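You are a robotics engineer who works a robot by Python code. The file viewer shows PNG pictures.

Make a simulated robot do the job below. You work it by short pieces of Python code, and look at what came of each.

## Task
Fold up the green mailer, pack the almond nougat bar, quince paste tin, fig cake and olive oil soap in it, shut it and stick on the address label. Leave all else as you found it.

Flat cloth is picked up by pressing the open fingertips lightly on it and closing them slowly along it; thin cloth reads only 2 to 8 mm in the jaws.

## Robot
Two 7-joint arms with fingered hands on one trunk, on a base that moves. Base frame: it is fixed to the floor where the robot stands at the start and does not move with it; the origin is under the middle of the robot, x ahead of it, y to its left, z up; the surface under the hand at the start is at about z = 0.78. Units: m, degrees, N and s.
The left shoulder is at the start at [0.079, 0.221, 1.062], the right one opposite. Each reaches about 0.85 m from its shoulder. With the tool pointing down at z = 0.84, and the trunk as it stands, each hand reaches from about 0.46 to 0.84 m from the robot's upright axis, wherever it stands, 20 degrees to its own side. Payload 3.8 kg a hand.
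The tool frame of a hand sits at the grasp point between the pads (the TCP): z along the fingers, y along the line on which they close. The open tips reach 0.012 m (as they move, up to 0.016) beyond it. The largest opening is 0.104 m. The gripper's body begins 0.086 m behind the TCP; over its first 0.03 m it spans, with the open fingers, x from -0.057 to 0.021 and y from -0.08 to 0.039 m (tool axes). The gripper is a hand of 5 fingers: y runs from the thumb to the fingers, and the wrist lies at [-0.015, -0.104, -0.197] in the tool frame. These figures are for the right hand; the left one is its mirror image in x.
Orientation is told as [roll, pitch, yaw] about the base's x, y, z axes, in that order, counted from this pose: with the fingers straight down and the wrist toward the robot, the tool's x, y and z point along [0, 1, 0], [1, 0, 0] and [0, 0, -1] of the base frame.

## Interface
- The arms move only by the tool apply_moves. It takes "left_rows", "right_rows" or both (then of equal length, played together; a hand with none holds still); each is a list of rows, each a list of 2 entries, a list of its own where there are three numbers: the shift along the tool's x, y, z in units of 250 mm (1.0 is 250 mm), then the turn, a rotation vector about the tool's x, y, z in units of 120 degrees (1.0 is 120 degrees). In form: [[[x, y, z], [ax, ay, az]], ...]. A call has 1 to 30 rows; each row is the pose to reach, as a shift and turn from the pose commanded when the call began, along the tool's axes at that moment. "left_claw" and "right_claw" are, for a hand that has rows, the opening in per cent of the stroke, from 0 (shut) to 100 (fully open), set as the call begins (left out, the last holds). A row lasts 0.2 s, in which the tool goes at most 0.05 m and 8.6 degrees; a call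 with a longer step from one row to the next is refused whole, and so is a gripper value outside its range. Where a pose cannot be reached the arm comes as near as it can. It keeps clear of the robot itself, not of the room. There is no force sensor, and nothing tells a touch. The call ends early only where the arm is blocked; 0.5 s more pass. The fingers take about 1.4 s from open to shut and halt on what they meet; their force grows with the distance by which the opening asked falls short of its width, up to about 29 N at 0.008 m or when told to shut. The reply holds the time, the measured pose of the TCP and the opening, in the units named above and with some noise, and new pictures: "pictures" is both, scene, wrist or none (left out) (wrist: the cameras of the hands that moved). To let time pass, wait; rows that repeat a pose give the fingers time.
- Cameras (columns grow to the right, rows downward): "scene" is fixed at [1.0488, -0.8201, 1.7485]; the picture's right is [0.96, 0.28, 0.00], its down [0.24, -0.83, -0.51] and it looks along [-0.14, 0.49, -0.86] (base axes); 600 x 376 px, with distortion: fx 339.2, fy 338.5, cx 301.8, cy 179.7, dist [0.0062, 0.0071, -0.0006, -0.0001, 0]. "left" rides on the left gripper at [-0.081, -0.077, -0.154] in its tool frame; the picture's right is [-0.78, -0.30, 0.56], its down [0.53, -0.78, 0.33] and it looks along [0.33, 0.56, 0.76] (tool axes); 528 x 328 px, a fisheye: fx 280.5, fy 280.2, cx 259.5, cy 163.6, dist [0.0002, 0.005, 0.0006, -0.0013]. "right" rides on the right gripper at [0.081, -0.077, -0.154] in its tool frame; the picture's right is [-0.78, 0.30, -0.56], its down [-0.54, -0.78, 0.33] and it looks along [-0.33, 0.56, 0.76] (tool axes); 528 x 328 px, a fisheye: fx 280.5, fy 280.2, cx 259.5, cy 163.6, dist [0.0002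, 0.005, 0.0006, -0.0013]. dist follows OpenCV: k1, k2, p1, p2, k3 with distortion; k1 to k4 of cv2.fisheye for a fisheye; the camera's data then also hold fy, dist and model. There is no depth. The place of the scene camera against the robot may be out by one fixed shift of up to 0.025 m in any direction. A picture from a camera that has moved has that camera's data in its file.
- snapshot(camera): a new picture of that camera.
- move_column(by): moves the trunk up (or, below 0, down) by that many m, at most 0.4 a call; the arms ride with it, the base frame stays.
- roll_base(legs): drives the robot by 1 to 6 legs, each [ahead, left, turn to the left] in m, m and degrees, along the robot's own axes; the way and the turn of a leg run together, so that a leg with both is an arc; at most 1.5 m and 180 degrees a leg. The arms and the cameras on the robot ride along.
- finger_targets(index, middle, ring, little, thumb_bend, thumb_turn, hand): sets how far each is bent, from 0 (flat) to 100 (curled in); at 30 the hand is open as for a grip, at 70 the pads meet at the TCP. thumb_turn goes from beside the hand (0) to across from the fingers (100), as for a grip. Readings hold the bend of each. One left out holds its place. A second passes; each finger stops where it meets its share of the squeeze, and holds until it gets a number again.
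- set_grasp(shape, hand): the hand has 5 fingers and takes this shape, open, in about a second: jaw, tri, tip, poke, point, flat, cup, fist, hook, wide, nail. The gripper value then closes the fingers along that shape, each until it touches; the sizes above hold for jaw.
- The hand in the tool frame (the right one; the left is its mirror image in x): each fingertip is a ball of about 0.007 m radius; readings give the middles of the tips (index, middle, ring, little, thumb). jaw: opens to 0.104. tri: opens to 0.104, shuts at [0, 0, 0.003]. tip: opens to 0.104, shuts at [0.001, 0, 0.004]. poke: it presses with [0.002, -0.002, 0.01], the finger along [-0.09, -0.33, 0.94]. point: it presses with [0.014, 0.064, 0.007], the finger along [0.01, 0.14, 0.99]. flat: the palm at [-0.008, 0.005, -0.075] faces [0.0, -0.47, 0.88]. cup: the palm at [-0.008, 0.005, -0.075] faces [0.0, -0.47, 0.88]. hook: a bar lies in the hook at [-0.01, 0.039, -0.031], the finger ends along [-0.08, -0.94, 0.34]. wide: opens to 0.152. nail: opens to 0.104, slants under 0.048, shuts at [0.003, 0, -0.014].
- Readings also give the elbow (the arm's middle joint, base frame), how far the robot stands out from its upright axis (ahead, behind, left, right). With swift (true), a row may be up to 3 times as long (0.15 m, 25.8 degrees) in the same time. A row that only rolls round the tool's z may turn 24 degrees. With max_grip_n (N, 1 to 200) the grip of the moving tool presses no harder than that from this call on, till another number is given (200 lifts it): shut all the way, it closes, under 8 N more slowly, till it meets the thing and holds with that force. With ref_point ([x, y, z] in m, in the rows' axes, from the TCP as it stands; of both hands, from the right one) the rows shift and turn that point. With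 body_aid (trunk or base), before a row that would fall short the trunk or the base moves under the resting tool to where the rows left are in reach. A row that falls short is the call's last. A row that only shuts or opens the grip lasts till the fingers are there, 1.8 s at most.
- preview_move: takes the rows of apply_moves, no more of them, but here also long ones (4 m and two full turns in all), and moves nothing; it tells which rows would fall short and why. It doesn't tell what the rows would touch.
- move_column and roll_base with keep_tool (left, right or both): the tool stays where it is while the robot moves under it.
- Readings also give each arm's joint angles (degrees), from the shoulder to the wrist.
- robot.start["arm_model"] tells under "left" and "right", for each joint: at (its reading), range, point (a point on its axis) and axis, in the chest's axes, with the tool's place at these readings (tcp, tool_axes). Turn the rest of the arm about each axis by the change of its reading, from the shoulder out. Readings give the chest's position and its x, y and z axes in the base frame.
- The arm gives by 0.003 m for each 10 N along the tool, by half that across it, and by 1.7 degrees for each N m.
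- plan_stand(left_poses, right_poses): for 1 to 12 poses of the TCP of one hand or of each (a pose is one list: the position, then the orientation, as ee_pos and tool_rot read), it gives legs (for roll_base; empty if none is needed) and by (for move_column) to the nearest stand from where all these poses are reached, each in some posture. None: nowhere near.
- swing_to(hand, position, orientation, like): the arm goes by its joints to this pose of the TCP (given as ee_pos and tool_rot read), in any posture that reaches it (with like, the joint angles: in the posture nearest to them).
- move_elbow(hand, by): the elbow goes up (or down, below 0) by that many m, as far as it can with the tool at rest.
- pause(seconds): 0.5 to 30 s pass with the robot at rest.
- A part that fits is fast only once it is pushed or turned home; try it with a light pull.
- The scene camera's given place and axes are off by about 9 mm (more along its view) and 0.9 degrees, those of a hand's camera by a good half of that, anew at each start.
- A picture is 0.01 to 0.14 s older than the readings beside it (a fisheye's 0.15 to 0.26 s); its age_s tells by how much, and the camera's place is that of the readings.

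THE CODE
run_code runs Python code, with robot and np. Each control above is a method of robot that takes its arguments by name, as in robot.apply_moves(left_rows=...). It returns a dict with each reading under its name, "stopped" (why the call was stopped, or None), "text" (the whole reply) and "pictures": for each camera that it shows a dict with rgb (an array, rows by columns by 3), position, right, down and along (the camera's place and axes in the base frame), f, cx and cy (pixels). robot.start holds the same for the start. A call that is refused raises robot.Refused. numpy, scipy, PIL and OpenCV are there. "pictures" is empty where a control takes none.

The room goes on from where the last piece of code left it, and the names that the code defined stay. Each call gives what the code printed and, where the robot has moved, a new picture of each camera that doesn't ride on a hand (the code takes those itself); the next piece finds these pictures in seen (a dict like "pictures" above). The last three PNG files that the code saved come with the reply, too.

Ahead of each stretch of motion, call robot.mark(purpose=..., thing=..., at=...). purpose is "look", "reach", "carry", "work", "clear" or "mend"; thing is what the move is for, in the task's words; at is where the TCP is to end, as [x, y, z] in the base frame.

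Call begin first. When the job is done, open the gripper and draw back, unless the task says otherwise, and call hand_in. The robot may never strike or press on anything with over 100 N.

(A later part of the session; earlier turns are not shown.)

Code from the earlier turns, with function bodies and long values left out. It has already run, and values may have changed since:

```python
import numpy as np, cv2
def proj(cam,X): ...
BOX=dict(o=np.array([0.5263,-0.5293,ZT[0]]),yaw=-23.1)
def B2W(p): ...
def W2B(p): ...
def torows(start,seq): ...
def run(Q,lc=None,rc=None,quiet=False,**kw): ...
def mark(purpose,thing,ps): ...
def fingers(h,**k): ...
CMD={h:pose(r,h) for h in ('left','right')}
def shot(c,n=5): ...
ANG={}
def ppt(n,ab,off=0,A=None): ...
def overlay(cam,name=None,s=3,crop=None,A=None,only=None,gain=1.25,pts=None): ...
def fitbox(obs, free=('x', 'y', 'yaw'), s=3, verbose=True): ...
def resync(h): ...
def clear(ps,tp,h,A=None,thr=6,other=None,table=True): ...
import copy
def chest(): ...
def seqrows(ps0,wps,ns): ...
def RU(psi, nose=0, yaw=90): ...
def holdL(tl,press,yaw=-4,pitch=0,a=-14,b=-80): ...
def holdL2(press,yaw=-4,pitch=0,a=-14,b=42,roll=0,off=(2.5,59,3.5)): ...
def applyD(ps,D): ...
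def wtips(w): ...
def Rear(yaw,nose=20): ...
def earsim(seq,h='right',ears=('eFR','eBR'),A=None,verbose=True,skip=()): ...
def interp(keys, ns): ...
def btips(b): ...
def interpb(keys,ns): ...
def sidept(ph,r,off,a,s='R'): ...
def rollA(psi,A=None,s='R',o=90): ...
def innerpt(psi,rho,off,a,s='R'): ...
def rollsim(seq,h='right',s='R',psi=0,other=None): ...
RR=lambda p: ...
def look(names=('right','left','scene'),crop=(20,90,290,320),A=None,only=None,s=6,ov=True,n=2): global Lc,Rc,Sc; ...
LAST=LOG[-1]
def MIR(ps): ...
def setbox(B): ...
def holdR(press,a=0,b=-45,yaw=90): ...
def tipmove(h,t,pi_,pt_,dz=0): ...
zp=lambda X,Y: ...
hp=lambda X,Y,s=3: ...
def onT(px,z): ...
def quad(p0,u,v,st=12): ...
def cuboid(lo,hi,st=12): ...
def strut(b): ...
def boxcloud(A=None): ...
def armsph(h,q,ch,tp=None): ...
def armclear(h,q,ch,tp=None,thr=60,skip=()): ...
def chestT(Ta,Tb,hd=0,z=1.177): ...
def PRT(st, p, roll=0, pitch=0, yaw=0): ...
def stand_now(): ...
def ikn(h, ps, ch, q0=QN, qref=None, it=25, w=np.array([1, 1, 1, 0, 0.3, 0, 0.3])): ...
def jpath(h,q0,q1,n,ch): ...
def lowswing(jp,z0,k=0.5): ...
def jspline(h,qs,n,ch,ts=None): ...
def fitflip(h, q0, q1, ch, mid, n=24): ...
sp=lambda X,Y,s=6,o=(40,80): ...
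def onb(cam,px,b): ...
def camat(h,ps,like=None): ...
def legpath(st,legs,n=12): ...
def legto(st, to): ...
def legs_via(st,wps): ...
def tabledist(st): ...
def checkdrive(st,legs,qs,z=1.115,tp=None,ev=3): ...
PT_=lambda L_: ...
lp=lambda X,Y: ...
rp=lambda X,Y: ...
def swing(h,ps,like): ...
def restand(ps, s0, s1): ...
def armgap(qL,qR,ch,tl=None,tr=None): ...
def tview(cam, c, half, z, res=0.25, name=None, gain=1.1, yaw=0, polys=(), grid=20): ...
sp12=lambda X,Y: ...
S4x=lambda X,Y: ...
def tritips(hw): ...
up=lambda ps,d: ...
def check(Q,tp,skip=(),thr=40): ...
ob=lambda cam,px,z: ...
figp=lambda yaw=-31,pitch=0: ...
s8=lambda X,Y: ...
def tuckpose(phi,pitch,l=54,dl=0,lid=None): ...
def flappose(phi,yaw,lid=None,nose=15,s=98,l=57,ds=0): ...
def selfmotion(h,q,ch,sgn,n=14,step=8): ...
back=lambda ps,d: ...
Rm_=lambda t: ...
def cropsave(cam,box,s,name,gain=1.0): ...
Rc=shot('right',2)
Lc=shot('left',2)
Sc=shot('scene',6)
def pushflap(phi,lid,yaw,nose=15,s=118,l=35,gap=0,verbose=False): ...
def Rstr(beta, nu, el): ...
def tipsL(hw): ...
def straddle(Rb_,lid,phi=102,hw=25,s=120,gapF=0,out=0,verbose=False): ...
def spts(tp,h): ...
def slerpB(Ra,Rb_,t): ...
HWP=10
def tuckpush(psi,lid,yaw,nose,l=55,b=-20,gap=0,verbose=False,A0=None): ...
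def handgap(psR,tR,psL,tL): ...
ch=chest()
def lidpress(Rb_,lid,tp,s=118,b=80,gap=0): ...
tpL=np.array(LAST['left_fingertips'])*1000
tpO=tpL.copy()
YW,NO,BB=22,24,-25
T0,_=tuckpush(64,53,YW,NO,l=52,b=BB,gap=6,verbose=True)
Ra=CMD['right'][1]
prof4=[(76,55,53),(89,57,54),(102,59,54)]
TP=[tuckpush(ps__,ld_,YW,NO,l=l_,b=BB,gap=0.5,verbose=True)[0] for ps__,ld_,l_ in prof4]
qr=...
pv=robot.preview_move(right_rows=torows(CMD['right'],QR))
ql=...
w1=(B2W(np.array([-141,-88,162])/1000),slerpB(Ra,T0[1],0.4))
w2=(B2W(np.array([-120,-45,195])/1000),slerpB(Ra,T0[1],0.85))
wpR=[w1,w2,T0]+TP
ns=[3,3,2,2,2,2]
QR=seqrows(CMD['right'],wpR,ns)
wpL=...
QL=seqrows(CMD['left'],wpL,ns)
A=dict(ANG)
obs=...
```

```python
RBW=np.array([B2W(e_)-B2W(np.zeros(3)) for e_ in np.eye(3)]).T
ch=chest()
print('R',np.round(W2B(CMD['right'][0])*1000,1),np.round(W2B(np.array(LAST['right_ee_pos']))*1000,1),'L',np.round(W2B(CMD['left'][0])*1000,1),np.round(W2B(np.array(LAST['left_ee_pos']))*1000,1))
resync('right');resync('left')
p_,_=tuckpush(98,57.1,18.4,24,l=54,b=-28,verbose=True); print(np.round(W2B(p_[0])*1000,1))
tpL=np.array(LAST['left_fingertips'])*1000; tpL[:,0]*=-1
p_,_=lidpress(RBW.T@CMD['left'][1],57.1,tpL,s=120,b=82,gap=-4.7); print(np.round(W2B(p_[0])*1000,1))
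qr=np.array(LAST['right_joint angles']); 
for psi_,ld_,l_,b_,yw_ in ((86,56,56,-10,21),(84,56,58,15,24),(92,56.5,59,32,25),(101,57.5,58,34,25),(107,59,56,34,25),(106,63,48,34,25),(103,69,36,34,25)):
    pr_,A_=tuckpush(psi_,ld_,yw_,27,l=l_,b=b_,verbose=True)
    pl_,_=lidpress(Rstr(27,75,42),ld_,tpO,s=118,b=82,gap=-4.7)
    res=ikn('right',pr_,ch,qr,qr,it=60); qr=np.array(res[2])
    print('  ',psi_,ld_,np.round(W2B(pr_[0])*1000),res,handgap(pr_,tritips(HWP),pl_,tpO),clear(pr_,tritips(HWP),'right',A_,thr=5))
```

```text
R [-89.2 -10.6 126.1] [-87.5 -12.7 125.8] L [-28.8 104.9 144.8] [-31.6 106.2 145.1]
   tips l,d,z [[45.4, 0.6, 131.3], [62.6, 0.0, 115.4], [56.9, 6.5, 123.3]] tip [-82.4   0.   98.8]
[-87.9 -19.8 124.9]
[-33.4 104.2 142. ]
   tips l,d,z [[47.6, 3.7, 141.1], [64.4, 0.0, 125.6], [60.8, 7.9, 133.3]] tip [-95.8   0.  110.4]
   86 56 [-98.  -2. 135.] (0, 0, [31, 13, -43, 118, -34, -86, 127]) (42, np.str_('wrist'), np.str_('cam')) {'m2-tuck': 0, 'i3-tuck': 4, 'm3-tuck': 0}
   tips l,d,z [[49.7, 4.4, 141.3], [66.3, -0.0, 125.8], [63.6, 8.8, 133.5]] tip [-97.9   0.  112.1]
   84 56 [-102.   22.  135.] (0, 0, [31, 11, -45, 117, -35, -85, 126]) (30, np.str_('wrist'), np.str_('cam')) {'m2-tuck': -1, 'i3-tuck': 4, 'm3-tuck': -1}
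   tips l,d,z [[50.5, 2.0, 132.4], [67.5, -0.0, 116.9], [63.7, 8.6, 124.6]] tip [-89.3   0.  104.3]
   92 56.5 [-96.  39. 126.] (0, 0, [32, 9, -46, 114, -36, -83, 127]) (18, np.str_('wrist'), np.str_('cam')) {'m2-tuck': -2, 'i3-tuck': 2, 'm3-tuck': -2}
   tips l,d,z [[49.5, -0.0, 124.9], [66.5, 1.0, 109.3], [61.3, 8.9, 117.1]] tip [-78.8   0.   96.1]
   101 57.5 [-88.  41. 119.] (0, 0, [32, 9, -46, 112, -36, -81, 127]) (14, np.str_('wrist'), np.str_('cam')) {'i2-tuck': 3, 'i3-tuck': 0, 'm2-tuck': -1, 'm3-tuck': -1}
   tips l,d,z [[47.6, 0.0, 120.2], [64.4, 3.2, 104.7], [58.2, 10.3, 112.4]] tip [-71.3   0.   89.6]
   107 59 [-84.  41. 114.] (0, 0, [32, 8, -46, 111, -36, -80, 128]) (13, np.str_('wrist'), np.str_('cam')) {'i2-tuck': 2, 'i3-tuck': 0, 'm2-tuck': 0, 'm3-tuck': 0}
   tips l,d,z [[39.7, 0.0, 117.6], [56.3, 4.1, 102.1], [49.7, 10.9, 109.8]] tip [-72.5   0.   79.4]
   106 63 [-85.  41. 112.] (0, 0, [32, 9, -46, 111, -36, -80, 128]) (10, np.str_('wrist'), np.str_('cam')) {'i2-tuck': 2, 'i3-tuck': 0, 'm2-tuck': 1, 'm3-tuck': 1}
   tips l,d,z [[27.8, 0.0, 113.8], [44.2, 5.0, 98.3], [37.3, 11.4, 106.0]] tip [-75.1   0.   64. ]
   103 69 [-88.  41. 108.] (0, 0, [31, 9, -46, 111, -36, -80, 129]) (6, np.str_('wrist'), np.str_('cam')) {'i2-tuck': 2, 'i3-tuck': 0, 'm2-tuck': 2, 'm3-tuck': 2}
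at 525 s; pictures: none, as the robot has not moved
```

```python
qr=np.array(LAST['right_joint angles']); 
prof5=((88,56.5,56,-14,23,1),(86,56.5,58,6,28,2),(94,57,58,20,31,2.5),(102,58,58,20,31,2.5),(108,59.5,55,20,31,2.5),(107,63,48,20,31,2.5),(104,69,36,20,31,2.5))
RP=[];LP=[]
for psi_,ld_,l_,b_,yw_,g_ in prof5:
    pr_,A_=tuckpush(psi_,ld_,yw_,28,l=l_,b=b_,gap=g_,verbose=True)
    pl_,_=lidpress(Rstr(26,74,42),ld_,tpL,s=119,b=83,gap=-4.2)
    res=ikn('right',pr_,ch,qr,qr,it=60); qr=np.array(res[2])
    print('  ',psi_,ld_,np.round(W2B(pr_[0])*1000),np.round(W2B(pl_[0])*1000),res,handgap(pr_,tritips(HWP),pl_,tpO),clear(pr_,tritips(HWP),'right',A_,thr=5),clear(pl_,tpL,'left',A_,thr=5))
    RP.append(pr_);LP.append(pl_)
ns=[2,2,2,2,2]
Q={'right':seqrows(CMD['right'],RP[:5],ns),'left':seqrows(CMD['left'],LP[:5],ns)}
pv=robot.preview_move(left_rows=torows(CMD['left'],Q['left']),right_rows=torows(CMD['right'],Q['right'])); print(pv['text'][:100])
```

```text
tips l,d,z [[47.6, 3.8, 138.4], [64.4, 1.0, 123.0], [60.9, 9.2, 130.7]] tip [-93.8   0.  107.3]
   88 56.5 [-98.  -6. 133.] [-34. 104. 143.] (0, 0, [31, 14, -42, 119, -32, -84, 125]) (52, np.str_('wrist'), np.str_('cam')) {'m2-tuck': 0, 'i3-tuck': 4, 'm3-tuck': 0} {'i3-lid': -4, 'm3-lid': 2, 't3-dL': -5}
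   tips l,d,z [[49.7, 5.6, 139.1], [66.3, 2.0, 123.8], [64.0, 11.6, 131.4]] tip [-96.    0.  108.9]
   86 56.5 [-103.   13.  133.] [-34. 104. 143.] (0, 0, [30, 15, -43, 120, -29, -81, 123]) (49, np.str_('wrist'), np.str_('cam')) {'m2-tuck': 0, 'm3-tuck': 0} {'i3-lid': -4, 'm3-lid': 2, 't3-dL': -5}
   tips l,d,z [[49.6, 3.8, 131.5], [66.4, 2.5, 116.1], [63.2, 12.6, 123.8]] tip [-87.2   0.  101.5]
   94 57 [-97.  26. 126.] [-34. 104. 142.] (0, 0, [30, 14, -43, 118, -28, -78, 122]) (44, np.str_('wrist'), np.str_('cam')) {'m2-tuck': -1, 'i3-tuck': 4, 'm3-tuck': -1} {'i3-lid': -4, 'm3-lid': 2, 't3-dL': -5}
   tips l,d,z [[49.6, 2.5, 123.8], [66.4, 3.9, 108.4], [61.7, 13.3, 116.1]] tip [-77.6   0.   94.3]
   102 58 [-91.  26. 118.] [-35. 104. 140.] (0, 0, [30, 14, -43, 116, -28, -76, 123]) (43, np.str_('wrist'), np.str_('cam')) {'i2-tuck': 3, 'i3-tuck': 2, 'm2-tuck': -1, 'm3-tuck': -1} {'i3-lid': -4, 'm3-lid': 2, 't3-tuck': 4, 't3-dL': -5}
   tips l,d,z [[46.7, 2.5, 119.9], [63.3, 6.0, 104.6], [57.3, 14.8, 112.2]] tip [-70.   0.  88.]
   108 59.5 [-86.  26. 114.] [-37. 104. 137.] (0, 0, [31, 14, -43, 115, -28, -75, 123]) (42, np.str_('wrist'), np.str_('cam')) {'i2-tuck': 3, 'i3-tuck': 3, 'm2-tuck': 1, 'm3-tuck': 1} {'i3-lid': -4, 'm3-lid': 1, 't3-tuck': 3, 't3-dL': -5}
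   tips l,d,z [[39.8, 2.5, 117.6], [56.2, 6.8, 102.3], [49.9, 15.3, 109.9]] tip [-71.2   0.   79.1]
   107 63 [-88.  26. 112.] [-41. 104. 131.] (0, 0, [30, 14, -43, 115, -28, -75, 123]) (40, np.str_('wrist'), np.str_('cam')) {'i2-tuck': 2, 'i3-tuck': 2, 'm2-tuck': 2, 'm3-tuck': 2} {'i3-lid': -4, 'm3-lid': 1, 't3-tuck': 2, 't3-dL': -5}
   tips l,d,z [[28.0, 2.5, 113.8], [44.0, 7.6, 98.4], [37.3, 15.8, 106.1]] tip [-73.8   0.   63.8]
   104 69 [-91.  26. 108.] [-46. 104. 120.] (0, 0, [29, 14, -43, 115, -29, -75, 124]) (37, np.str_('wrist'), np.str_('cam')) {'m3-F': 5, 'i2-tuck': 2, 'i3-tuck': 2, 'm2-tuck': 2, 'm3-tuck': 2} {'i3-lid': -4, 'm3-lid': 0, 't3-tuck': 1, 't3-dL': -4}
every row is in reach
left fingertips at the last pose, as now bent (base frame): [[0.483, -0.354, 0
at 525 s; pictures: scene
```

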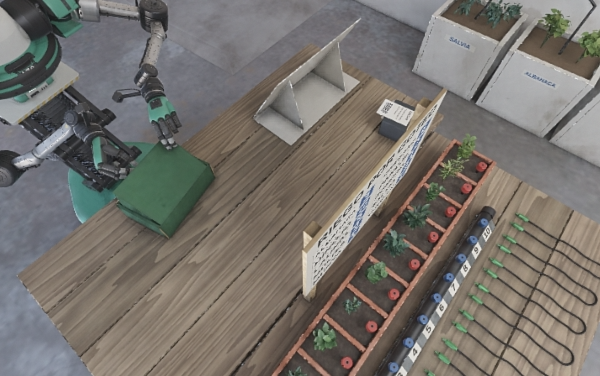

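```python
mark('work','tuck flap of the green mailer',RP[4])
r=fingers('left',thumb_bend=28)
tpO=np.array(LAST['left_fingertips'])*1000; tpO[:,0]*=-1; print(np.round(tpO,1))
RP=[tuckpush(psi_,ld_,yw_,28,l=l_,b=b_,gap=g_)[0] for psi_,ld_,l_,b_,yw_,g_ in ((88,57,55,-14,23,1),(86,57.5,57,6,28,2),(94,58,56,20,31,2.5),(102,59,54,20,31,2.5),(108,60.5,50,20,31,2.5))]
LP=[lidpress(Rstr(26,74,42),ld_,tpO,s=119,b=83,gap=-4.5)[0] for ld_ in (57,57.5,58.5,59.5,61.5)]
Q={'right':seqrows(CMD['right'],RP,ns),'left':seqrows(CMD['left'],LP,ns)}
r=run(Q)
A=dict(ANG); A.update(lid=61,tuck=106)
look(('right','left','scene'),crop=(90,110,250,250),A=A,s=6)
```

```text
left [54.0, 55.0, 95.0, 96.0, 30.0, 100.0] [[-8.3, 28.5, 3.7], [8.9, 26.7, 4.3], [24.7, -6.9, -54.0], [37.3, -8.8, -62.2], [5.7, -59.8, 0.9]]
[[  8.3  28.5   3.7]
 [ -8.9  26.7   4.3]
 [-24.7  -6.9 -54. ]
 [-37.3  -8.8 -62.2]
 [ -5.7 -59.8   0.9]]
MSG ["left joints allow a turn about the tool's z of: [30.0, -140.0]", "right joints allow a turn about the tool's z of: [70.0, -210.0]"]
right tcp [-87.6  26.4 114.1] err [-1.6 -0.1 -2.2] [-0.2  0.2  0.1] w 0.006 bend [70.0, 68.0, 95.0, 96.0, 68.0, 100.0] q [31.6, 14.8, -43.7, 115.2, -27.2, -76.2, 123.7]
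   tips [[-78.0, 23.4, 120.5], [-83.3, 17.5, 104.9], [-143.7, 1.3, 119.1], [-154.0, -3.5, 113.0], [-90.7, 37.4, 112.7]]
left tcp [-40.3 105.  132.7] err [0.1 1.4 0.8] [ 0.4 -0.4  0. ] w 0.0765 bend [53.0, 55.0, 95.0, 96.0, 33.0, 100.0] q [63.3, 46.1, -63.3, 110.7, 11.1, -39.0, 52.2]
   tips [[-23.3, 82.8, 146.3], [-15.5, 99.7, 146.0], [-62.5, 142.3, 173.4], [-62.1, 156.0, 179.8], [-76.8, 136.7, 95.4]]
at 529 s; pictures: scene, a.png, b.png, c.png
```

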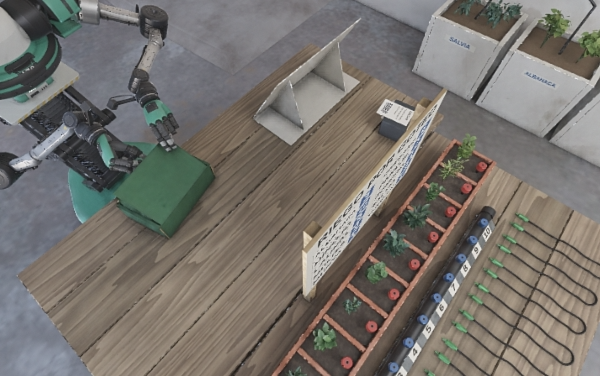

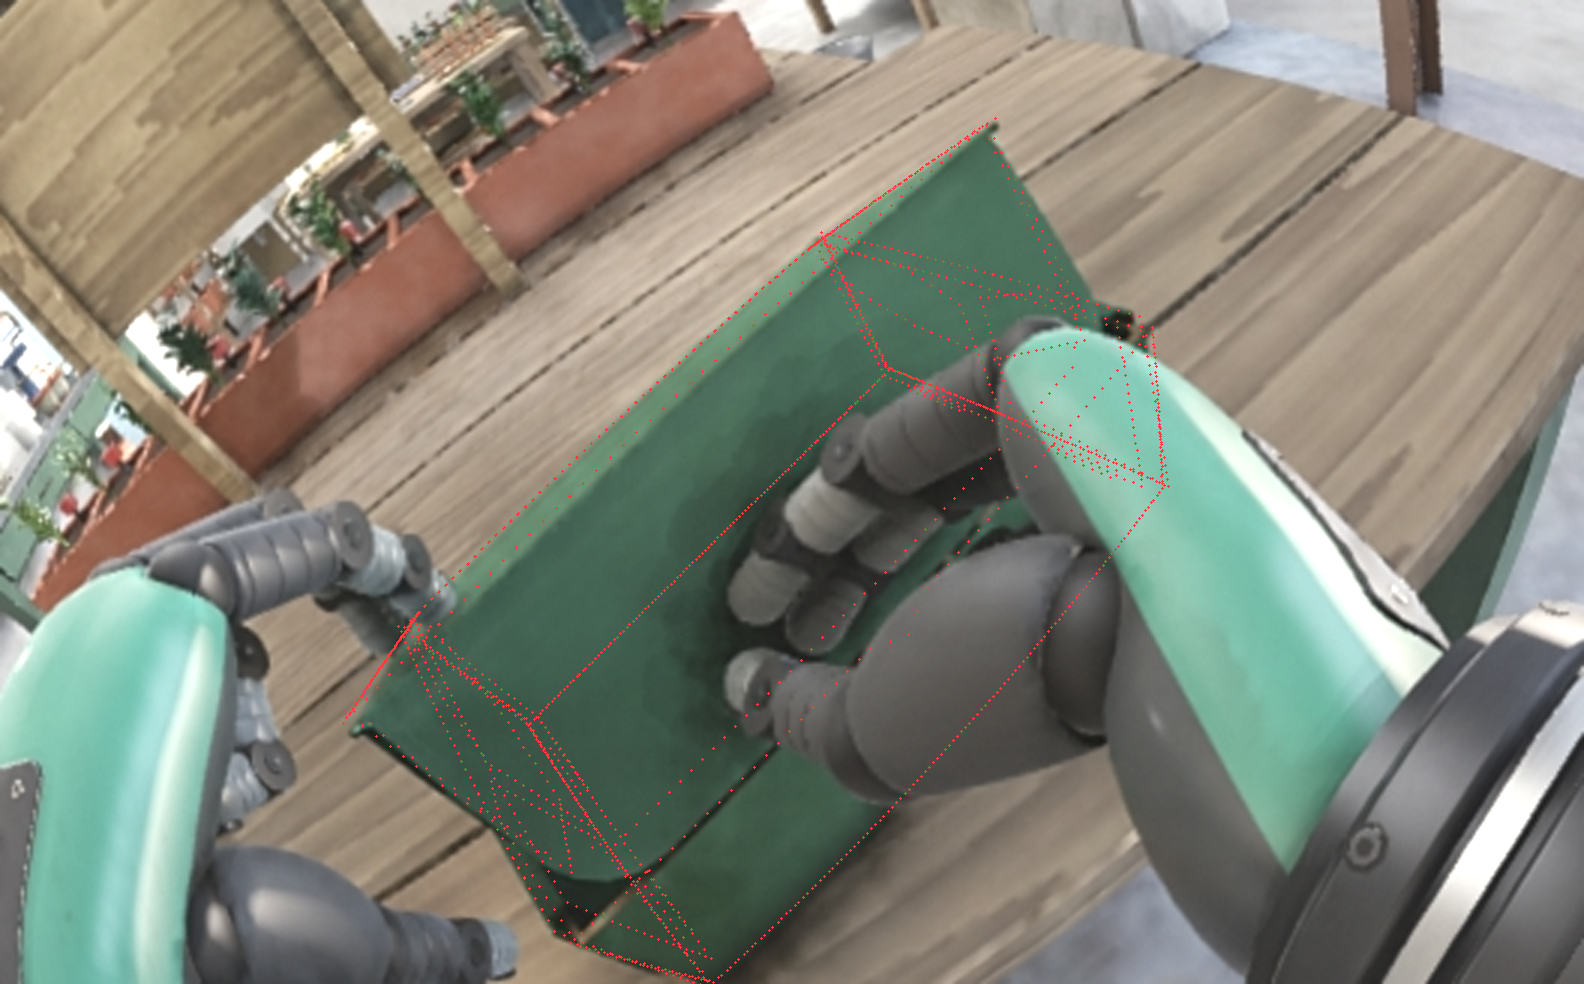

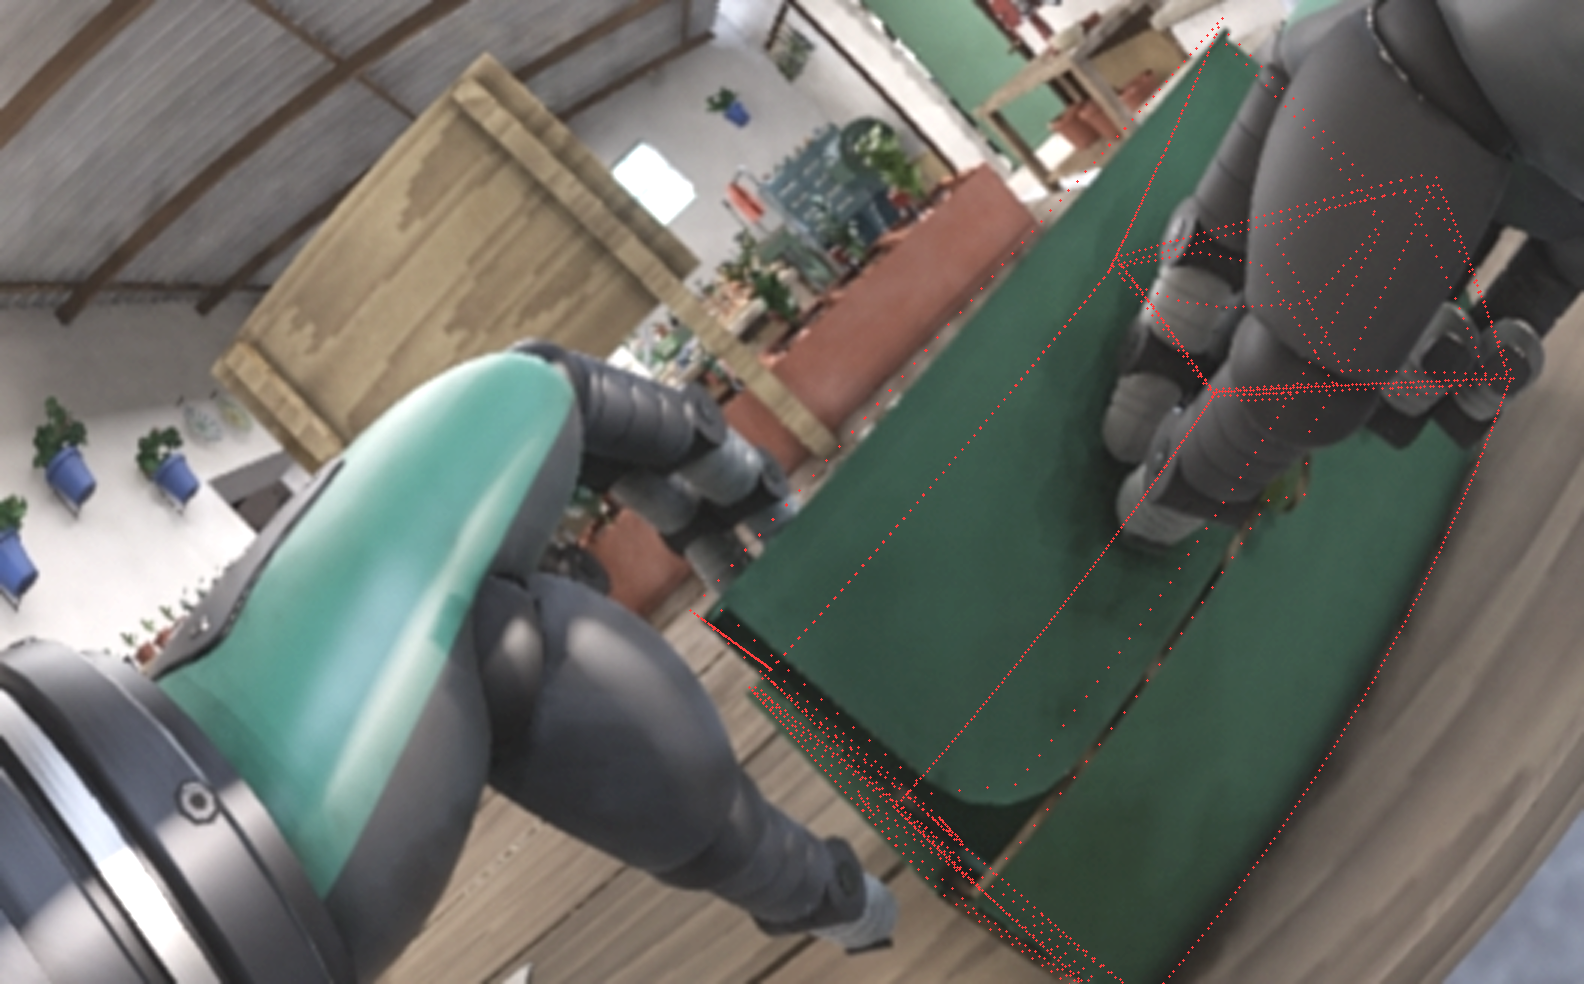

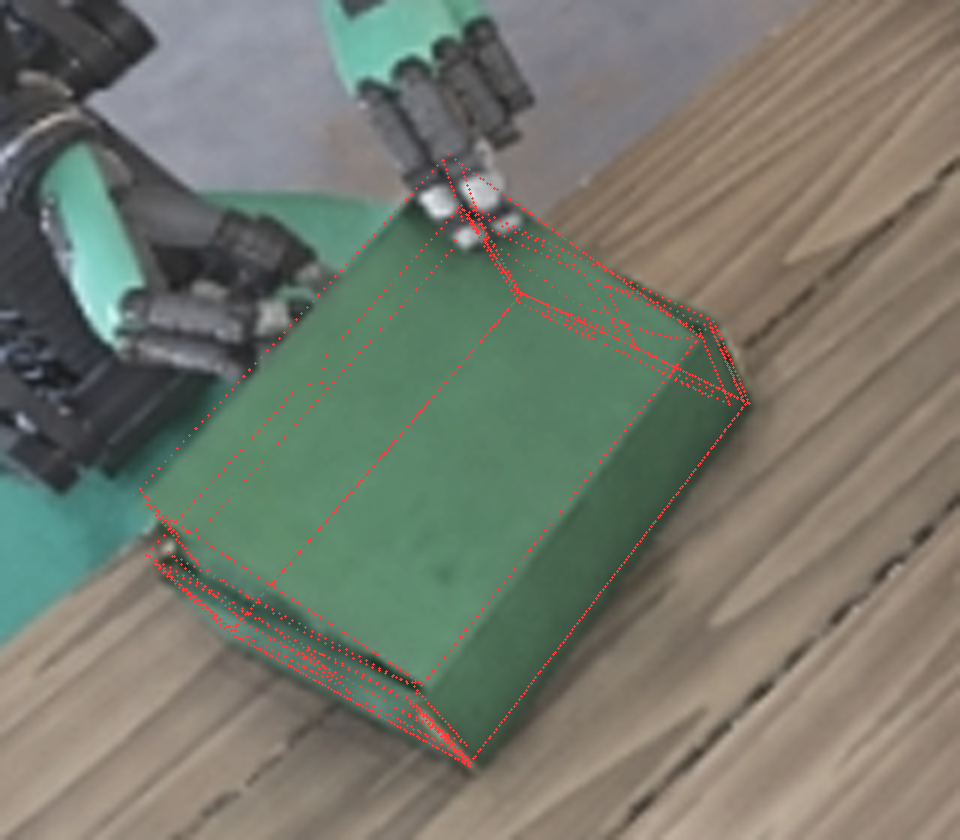

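```python
Rc=shot('right',4);Lc=shot('left',4)
ANG.update(lid=62.5,tuck=102)
obs=[(Rc,'lid',(317,-112),(994,126)),(Rc,'lid',(317,112),(352,731)),(Lc,'lid',(317,112),(707,620)),(Lc,'lid',(317,-112),(1226,31))]
fitbox(obs,free=('lid','B'))
for psi_ in (96,100,104):
    A=dict(ANG);A.update(tuck=psi_); print(psi_,np.round(ppt('tuck',(394,0),0,A),1),[np.round(proj(c_,B2W(ppt('tuck',ab_,0,A)/1000))*3+1,0) for c_,ab_ in ((Lc,(394,60)),(Rc,(394,60)),(Lc,(360,108)),(Rc,(360,-108)))])
print(np.round(ppt('F',(-163,60),0),1),[np.round(proj(c_,B2W(ppt('F',(-163,60),0)/1000))*3+1,0) for c_ in (Lc,Rc)])
cropsave(Lc,(260,150,440,320),8,'a.png',1.8)
cropsave(Rc,(140,200,300,328),9,'b.png',1.6)
cropsave(Rc,(290,30,400,140),10,'c.png',1.6)
```

```text
{'lid': 64.9, 'B': 87.8} res px [0.3, 1.0, 0.6, -1.3, -1.3, 0.3, 0.3, -0.5]
96 [-82.    0.   84.1] [array([[1141.,  671.]]), array([[727., 776.]]), array([[877., 747.]]), array([[1066.,  260.]])]
100 [-77.    0.   82.4] [array([[1130.,  670.]]), array([[720., 767.]]), array([[875., 745.]]), array([[1059.,  260.]])]
104 [-71.8   0.   80.9] [array([[1119.,  669.]]), array([[712., 758.]]), array([[872., 743.]]), array([[1052.,  260.]])]
[-86.6  60.   85. ] [array([[1152.,  673.]]), array([[736., 785.]])]
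at 529 s; pictures: a.png, b.png, c.png
```

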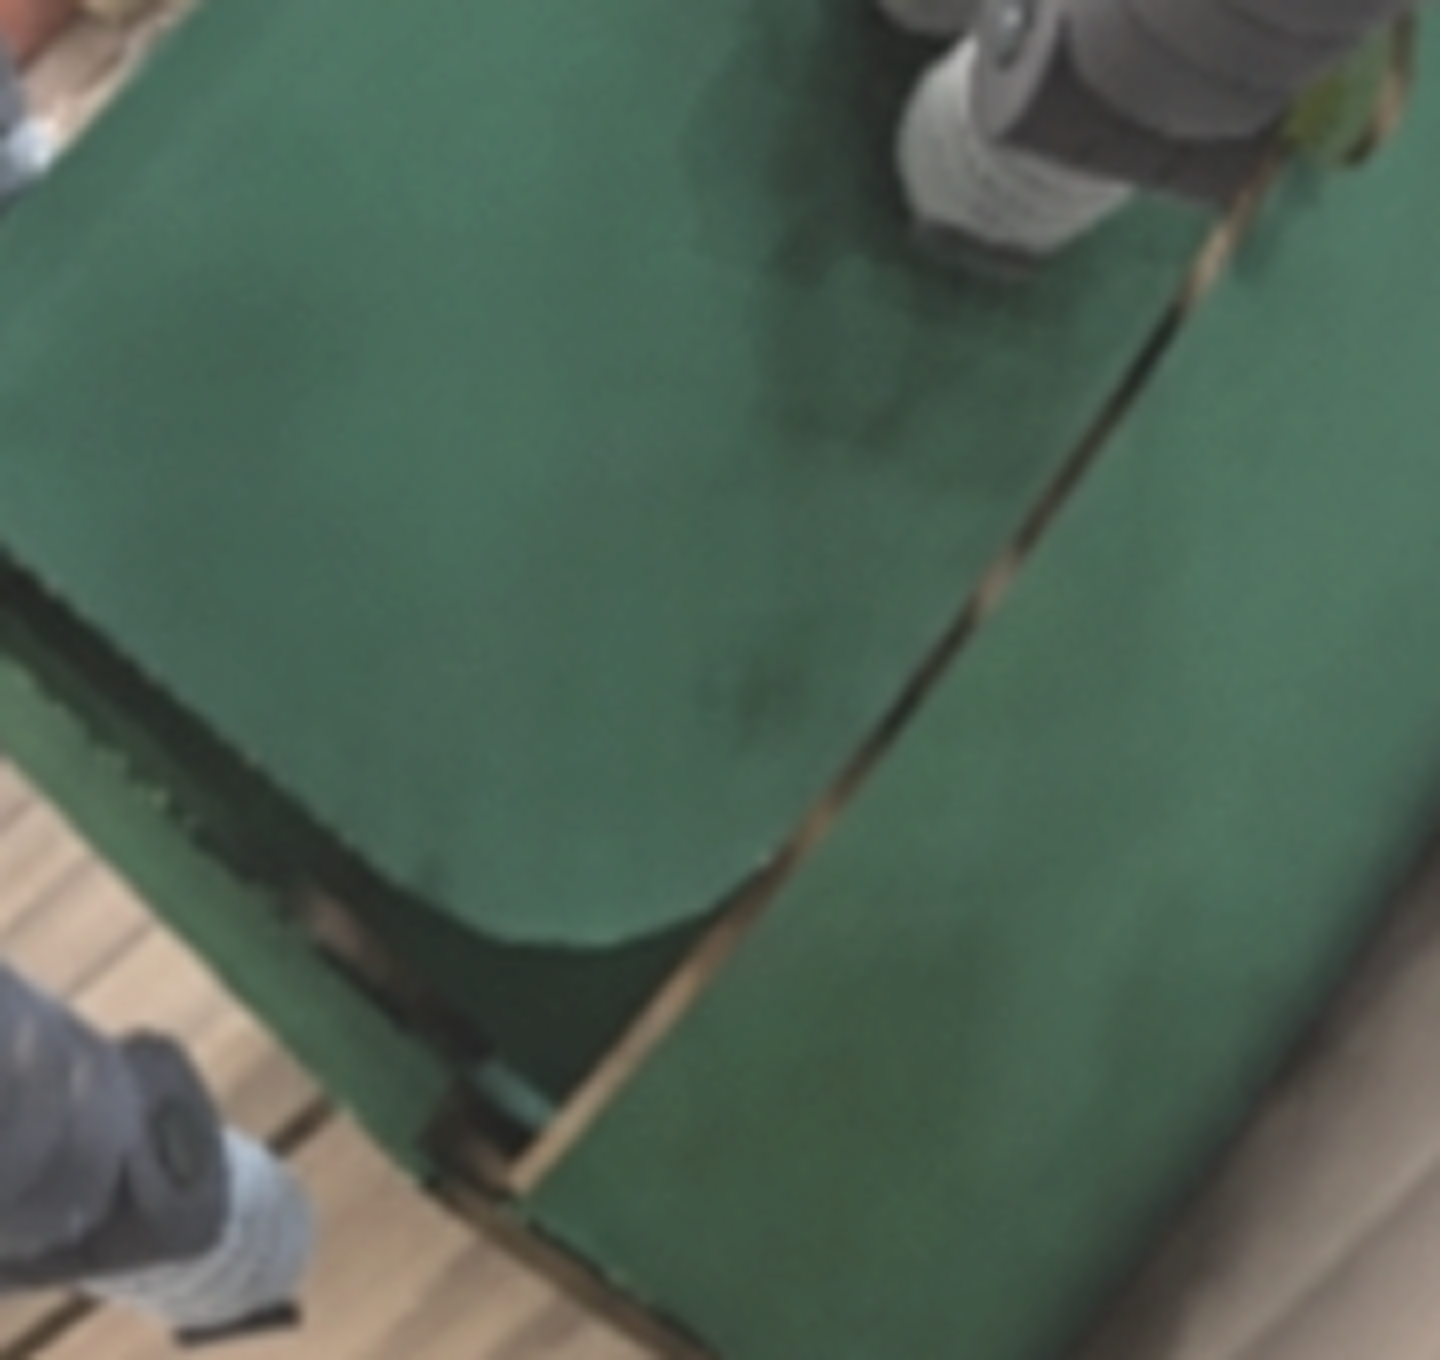

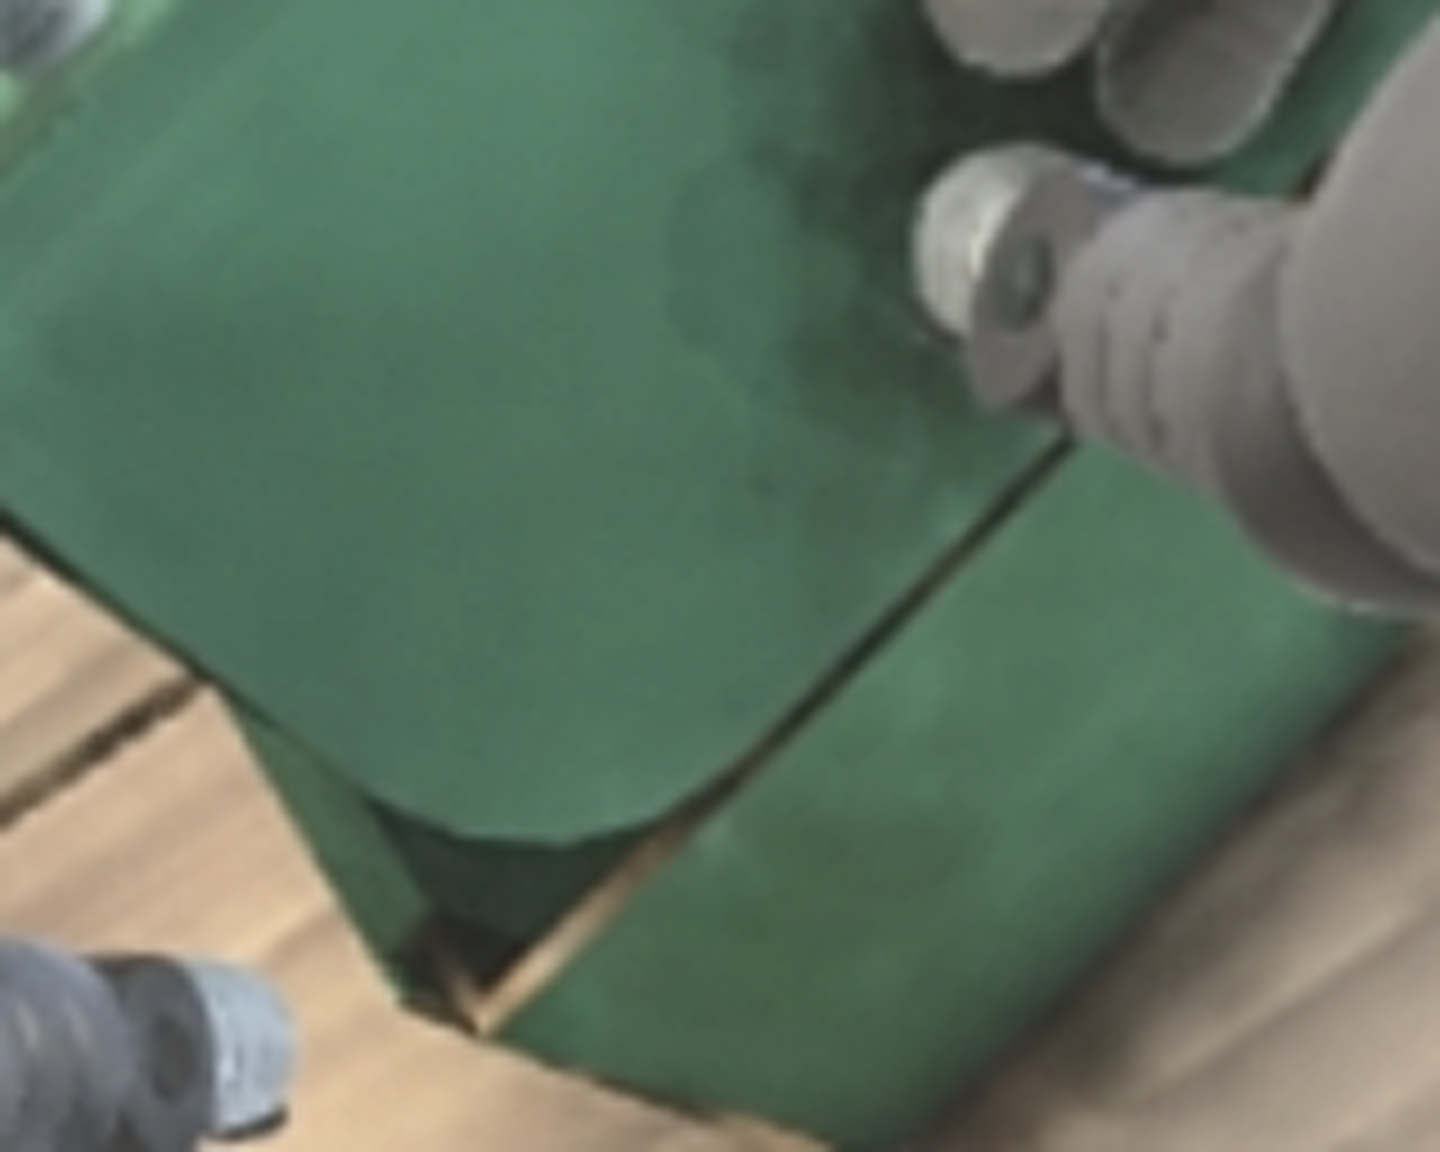

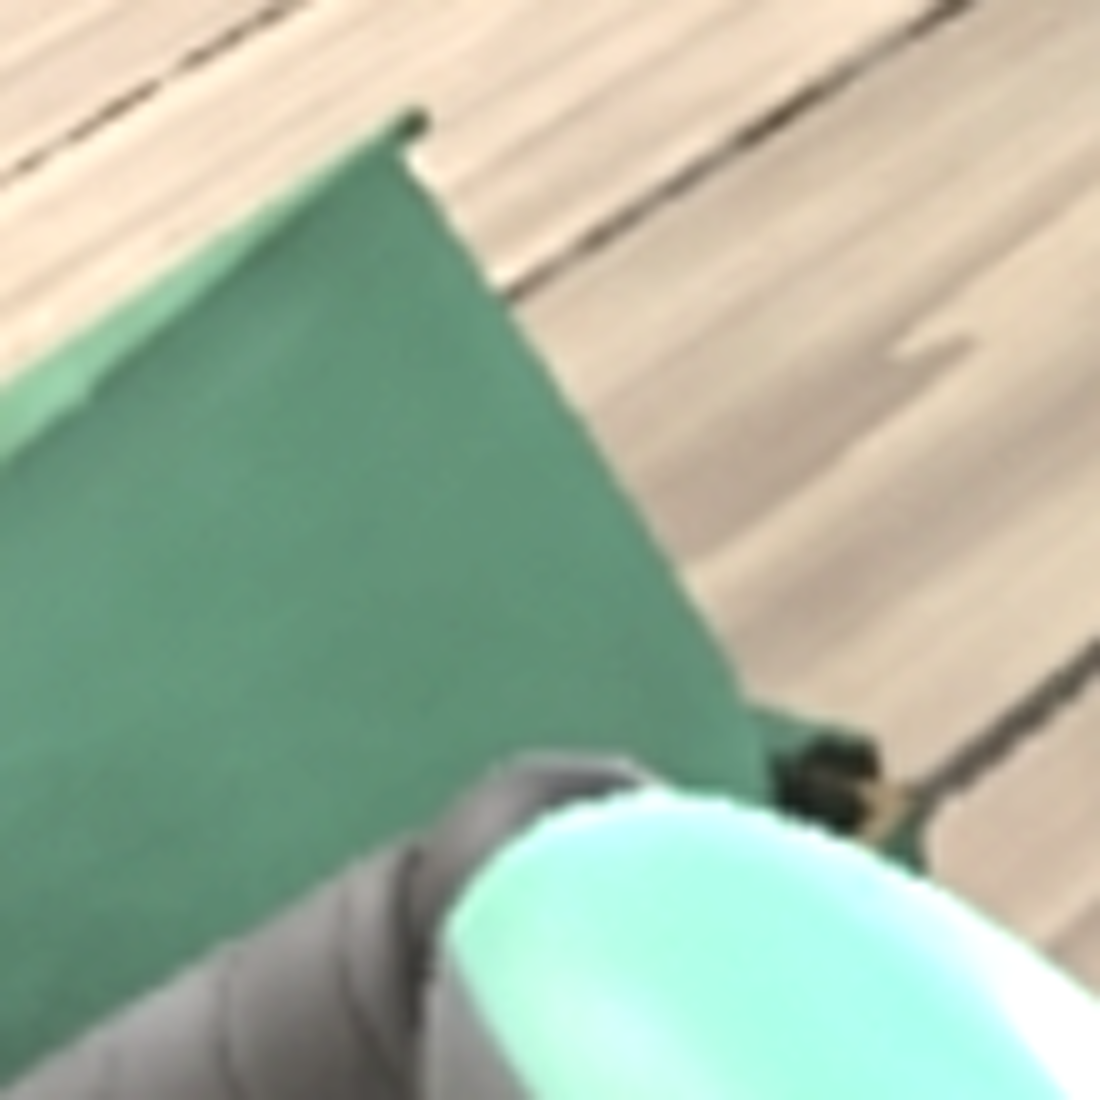

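```python
p1=(CMD['right'][0]+RBW@np.array([8.5,0,-0.5])/1000,CMD['right'][1])
r=run({'right':seqrows(CMD['right'],[p1],[3])})
Rc=shot('right',3);Lc=shot('left',3)
ANG.update(tuck=104)
overlay(Lc,'a.png',4,(200,0,528,328),ANG,None,1.7)
overlay(Rc,'b.png',4,(80,20,420,328),ANG,None,1.4)
```

```text
MSG ["right joints allow a turn about the tool's z of: [70.0, -210.0]"]
right tcp [-79.   26.9 114.2] err [-1.4  0.4 -1.6] [-0.1  0.1  0. ] w 0.0062 bend [69.0, 67.0, 95.0, 96.0, 68.0, 100.0] q [33.0, 14.9, -43.9, 113.5, -26.3, -75.6, 124.4]
   tips [[-68.0, 23.0, 120.5], [-74.3, 17.3, 104.3], [-135.2, 1.5, 118.7], [-145.5, -3.3, 112.6], [-82.1, 37.6, 112.4]]
at 530 s; pictures: scene, a.png, b.png
```

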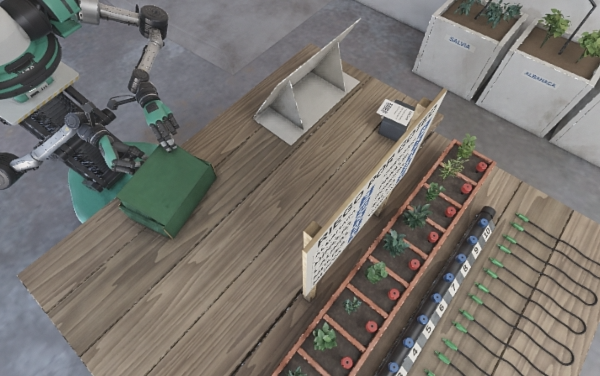

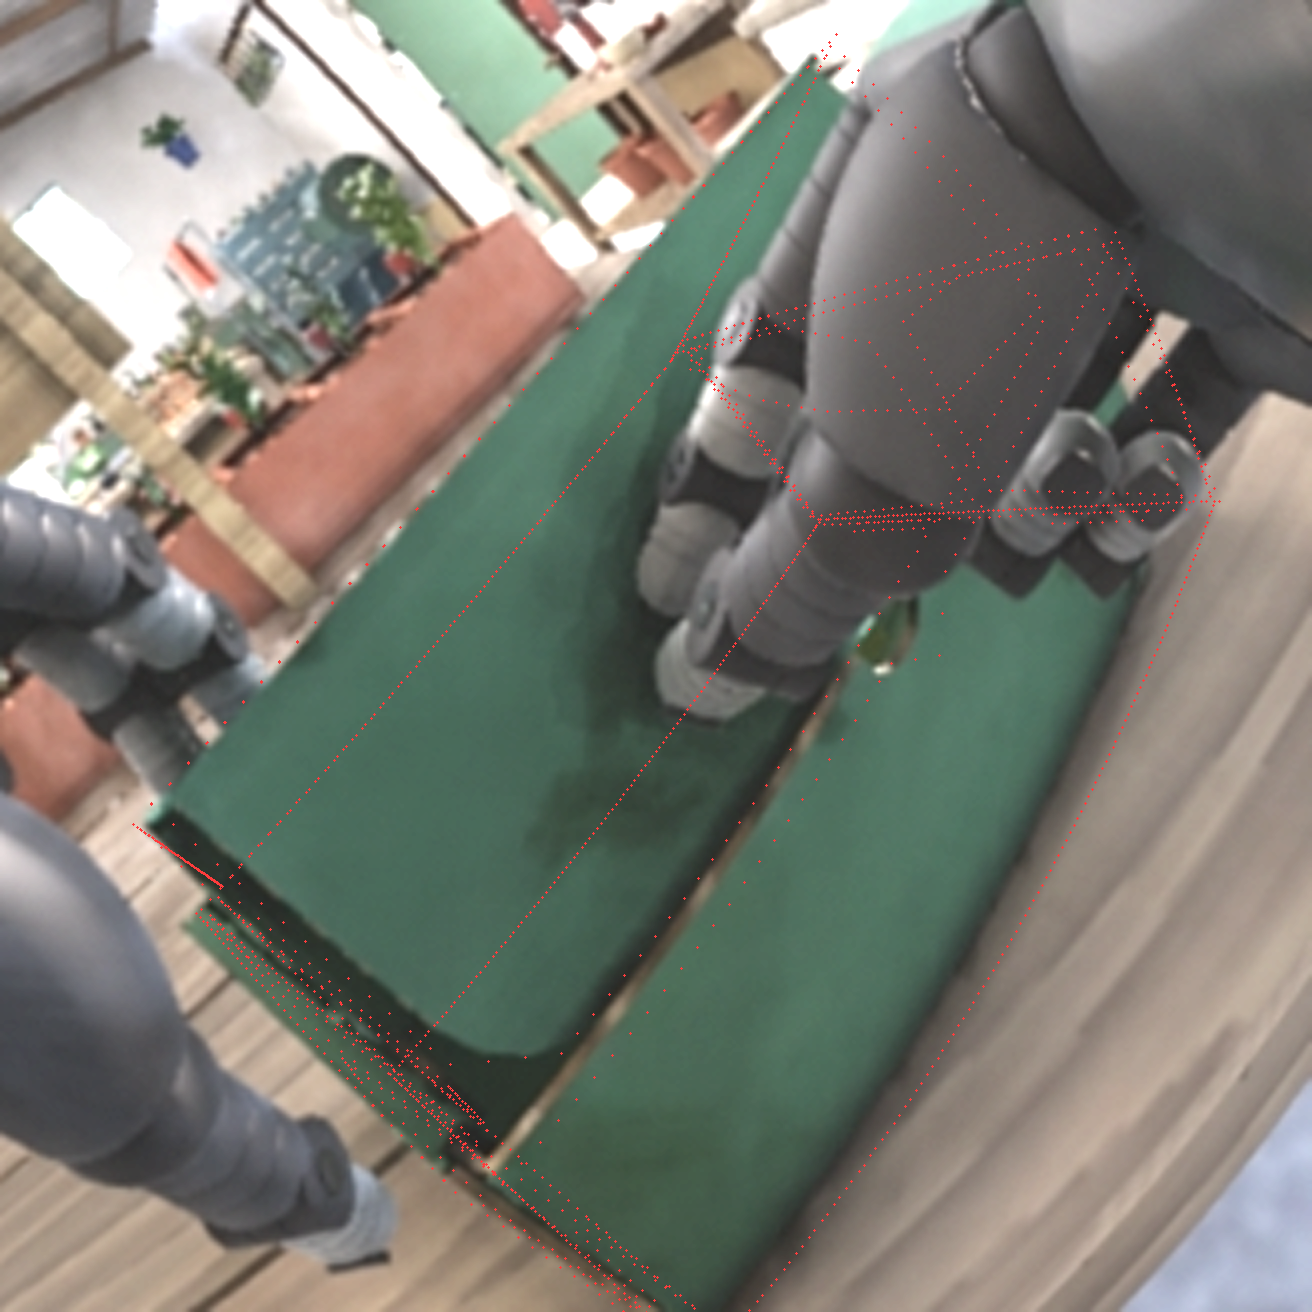

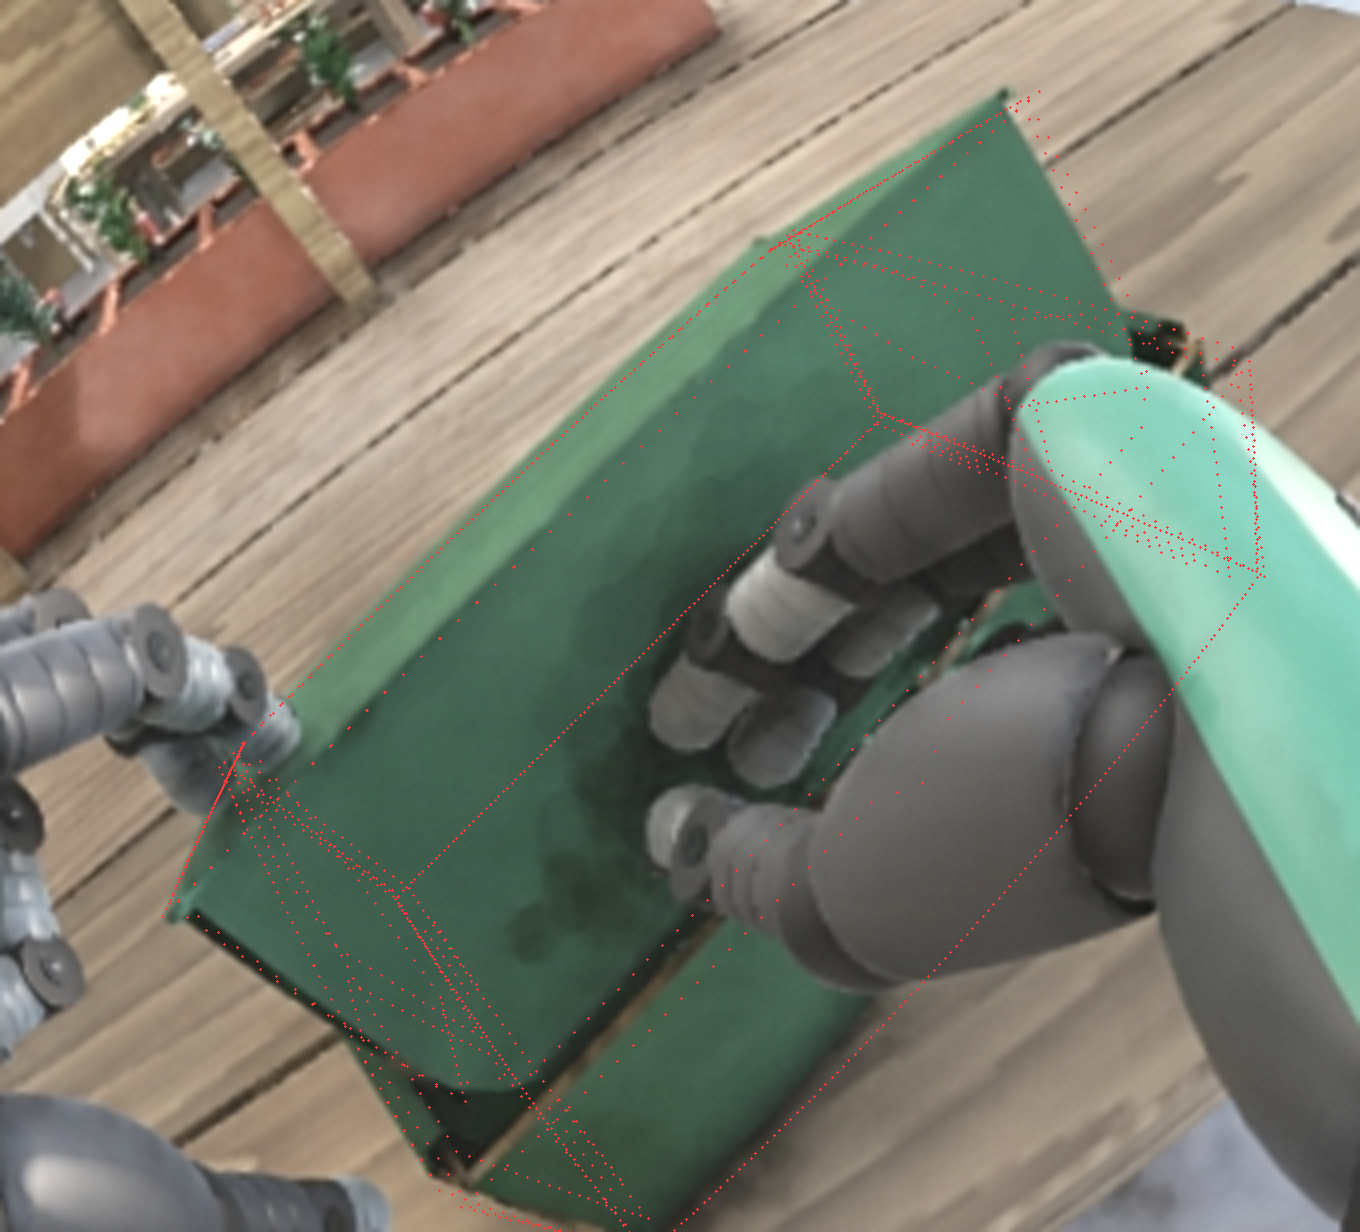

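```python
Sc=shot('scene',4)
oL=(200,0);oR=(80,20)
obs=[(Rc,'lid',(317,-112),(1003,95),4,oR),(Rc,'lid',(317,112),(172,917),4,oR),(Lc,'lid',(317,112),(148,823),4,oL),(Lc,'lid',(317,-112),(815,58),4,oL),
     (Lc,'F',(-163,121),(488,1168),4,oL),(Rc,'F',(-163,121),(463,1182),4,oR),(Rc,'F',(-163,-121),(1200,348),4,oR),(Lc,'F',(-163,11),(858,658),4,oL),(Lc,'lid',(163,112),(208,902),4,oL)]
fitbox(obs,free=('x','y','yaw','lid','B'))
for psi_ in (97,100,103):
    A=dict(ANG);A.update(tuck=psi_); print(psi_,np.round(ppt('tuck',(394,0),0,A),1),[np.round((proj(c_,B2W(ppt('tuck',ab_,0,A)/1000))-o_)*4+1.5,0) for c_,ab_,o_ in ((Lc,(394,60),oL),(Rc,(394,60),oR),(Rc,(360,-108),oR))])
ANG.update(tuck=100)
overlay(Lc,'a.png',4,(200,0,528,328),ANG,None,1.7)
overlay(Rc,'b.png',4,(80,20,420,328),ANG,None,1.4)
overlay(Sc,'c.png',6,(90,110,250,250),ANG,None,1.2)
```

```text
{'x': 498.2, 'y': -439.8, 'yaw': -7.9, 'lid': 63.9, 'B': 89.7} res px [0.3, -0.6, 1.0, -0.3, -0.0, 0.7, -1.0, -0.5, -1.2, 3.1, -0.4, 0.5, -0.3, -2.6, 0.3, -2.3, 0.0, -0.9]
97 [-83.6   0.   81.2] [array([[717., 883.]]), array([[677., 958.]]), array([[1097.,  263.]])]
100 [-79.8   0.   79.9] [array([[706., 883.]]), array([[668., 950.]]), array([[1090.,  264.]])]
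103 [-75.9   0.   78.9] [array([[694., 882.]]), array([[659., 941.]]), array([[1082.,  264.]])]
at 530 s; pictures: a.png, b.png, c.png
```

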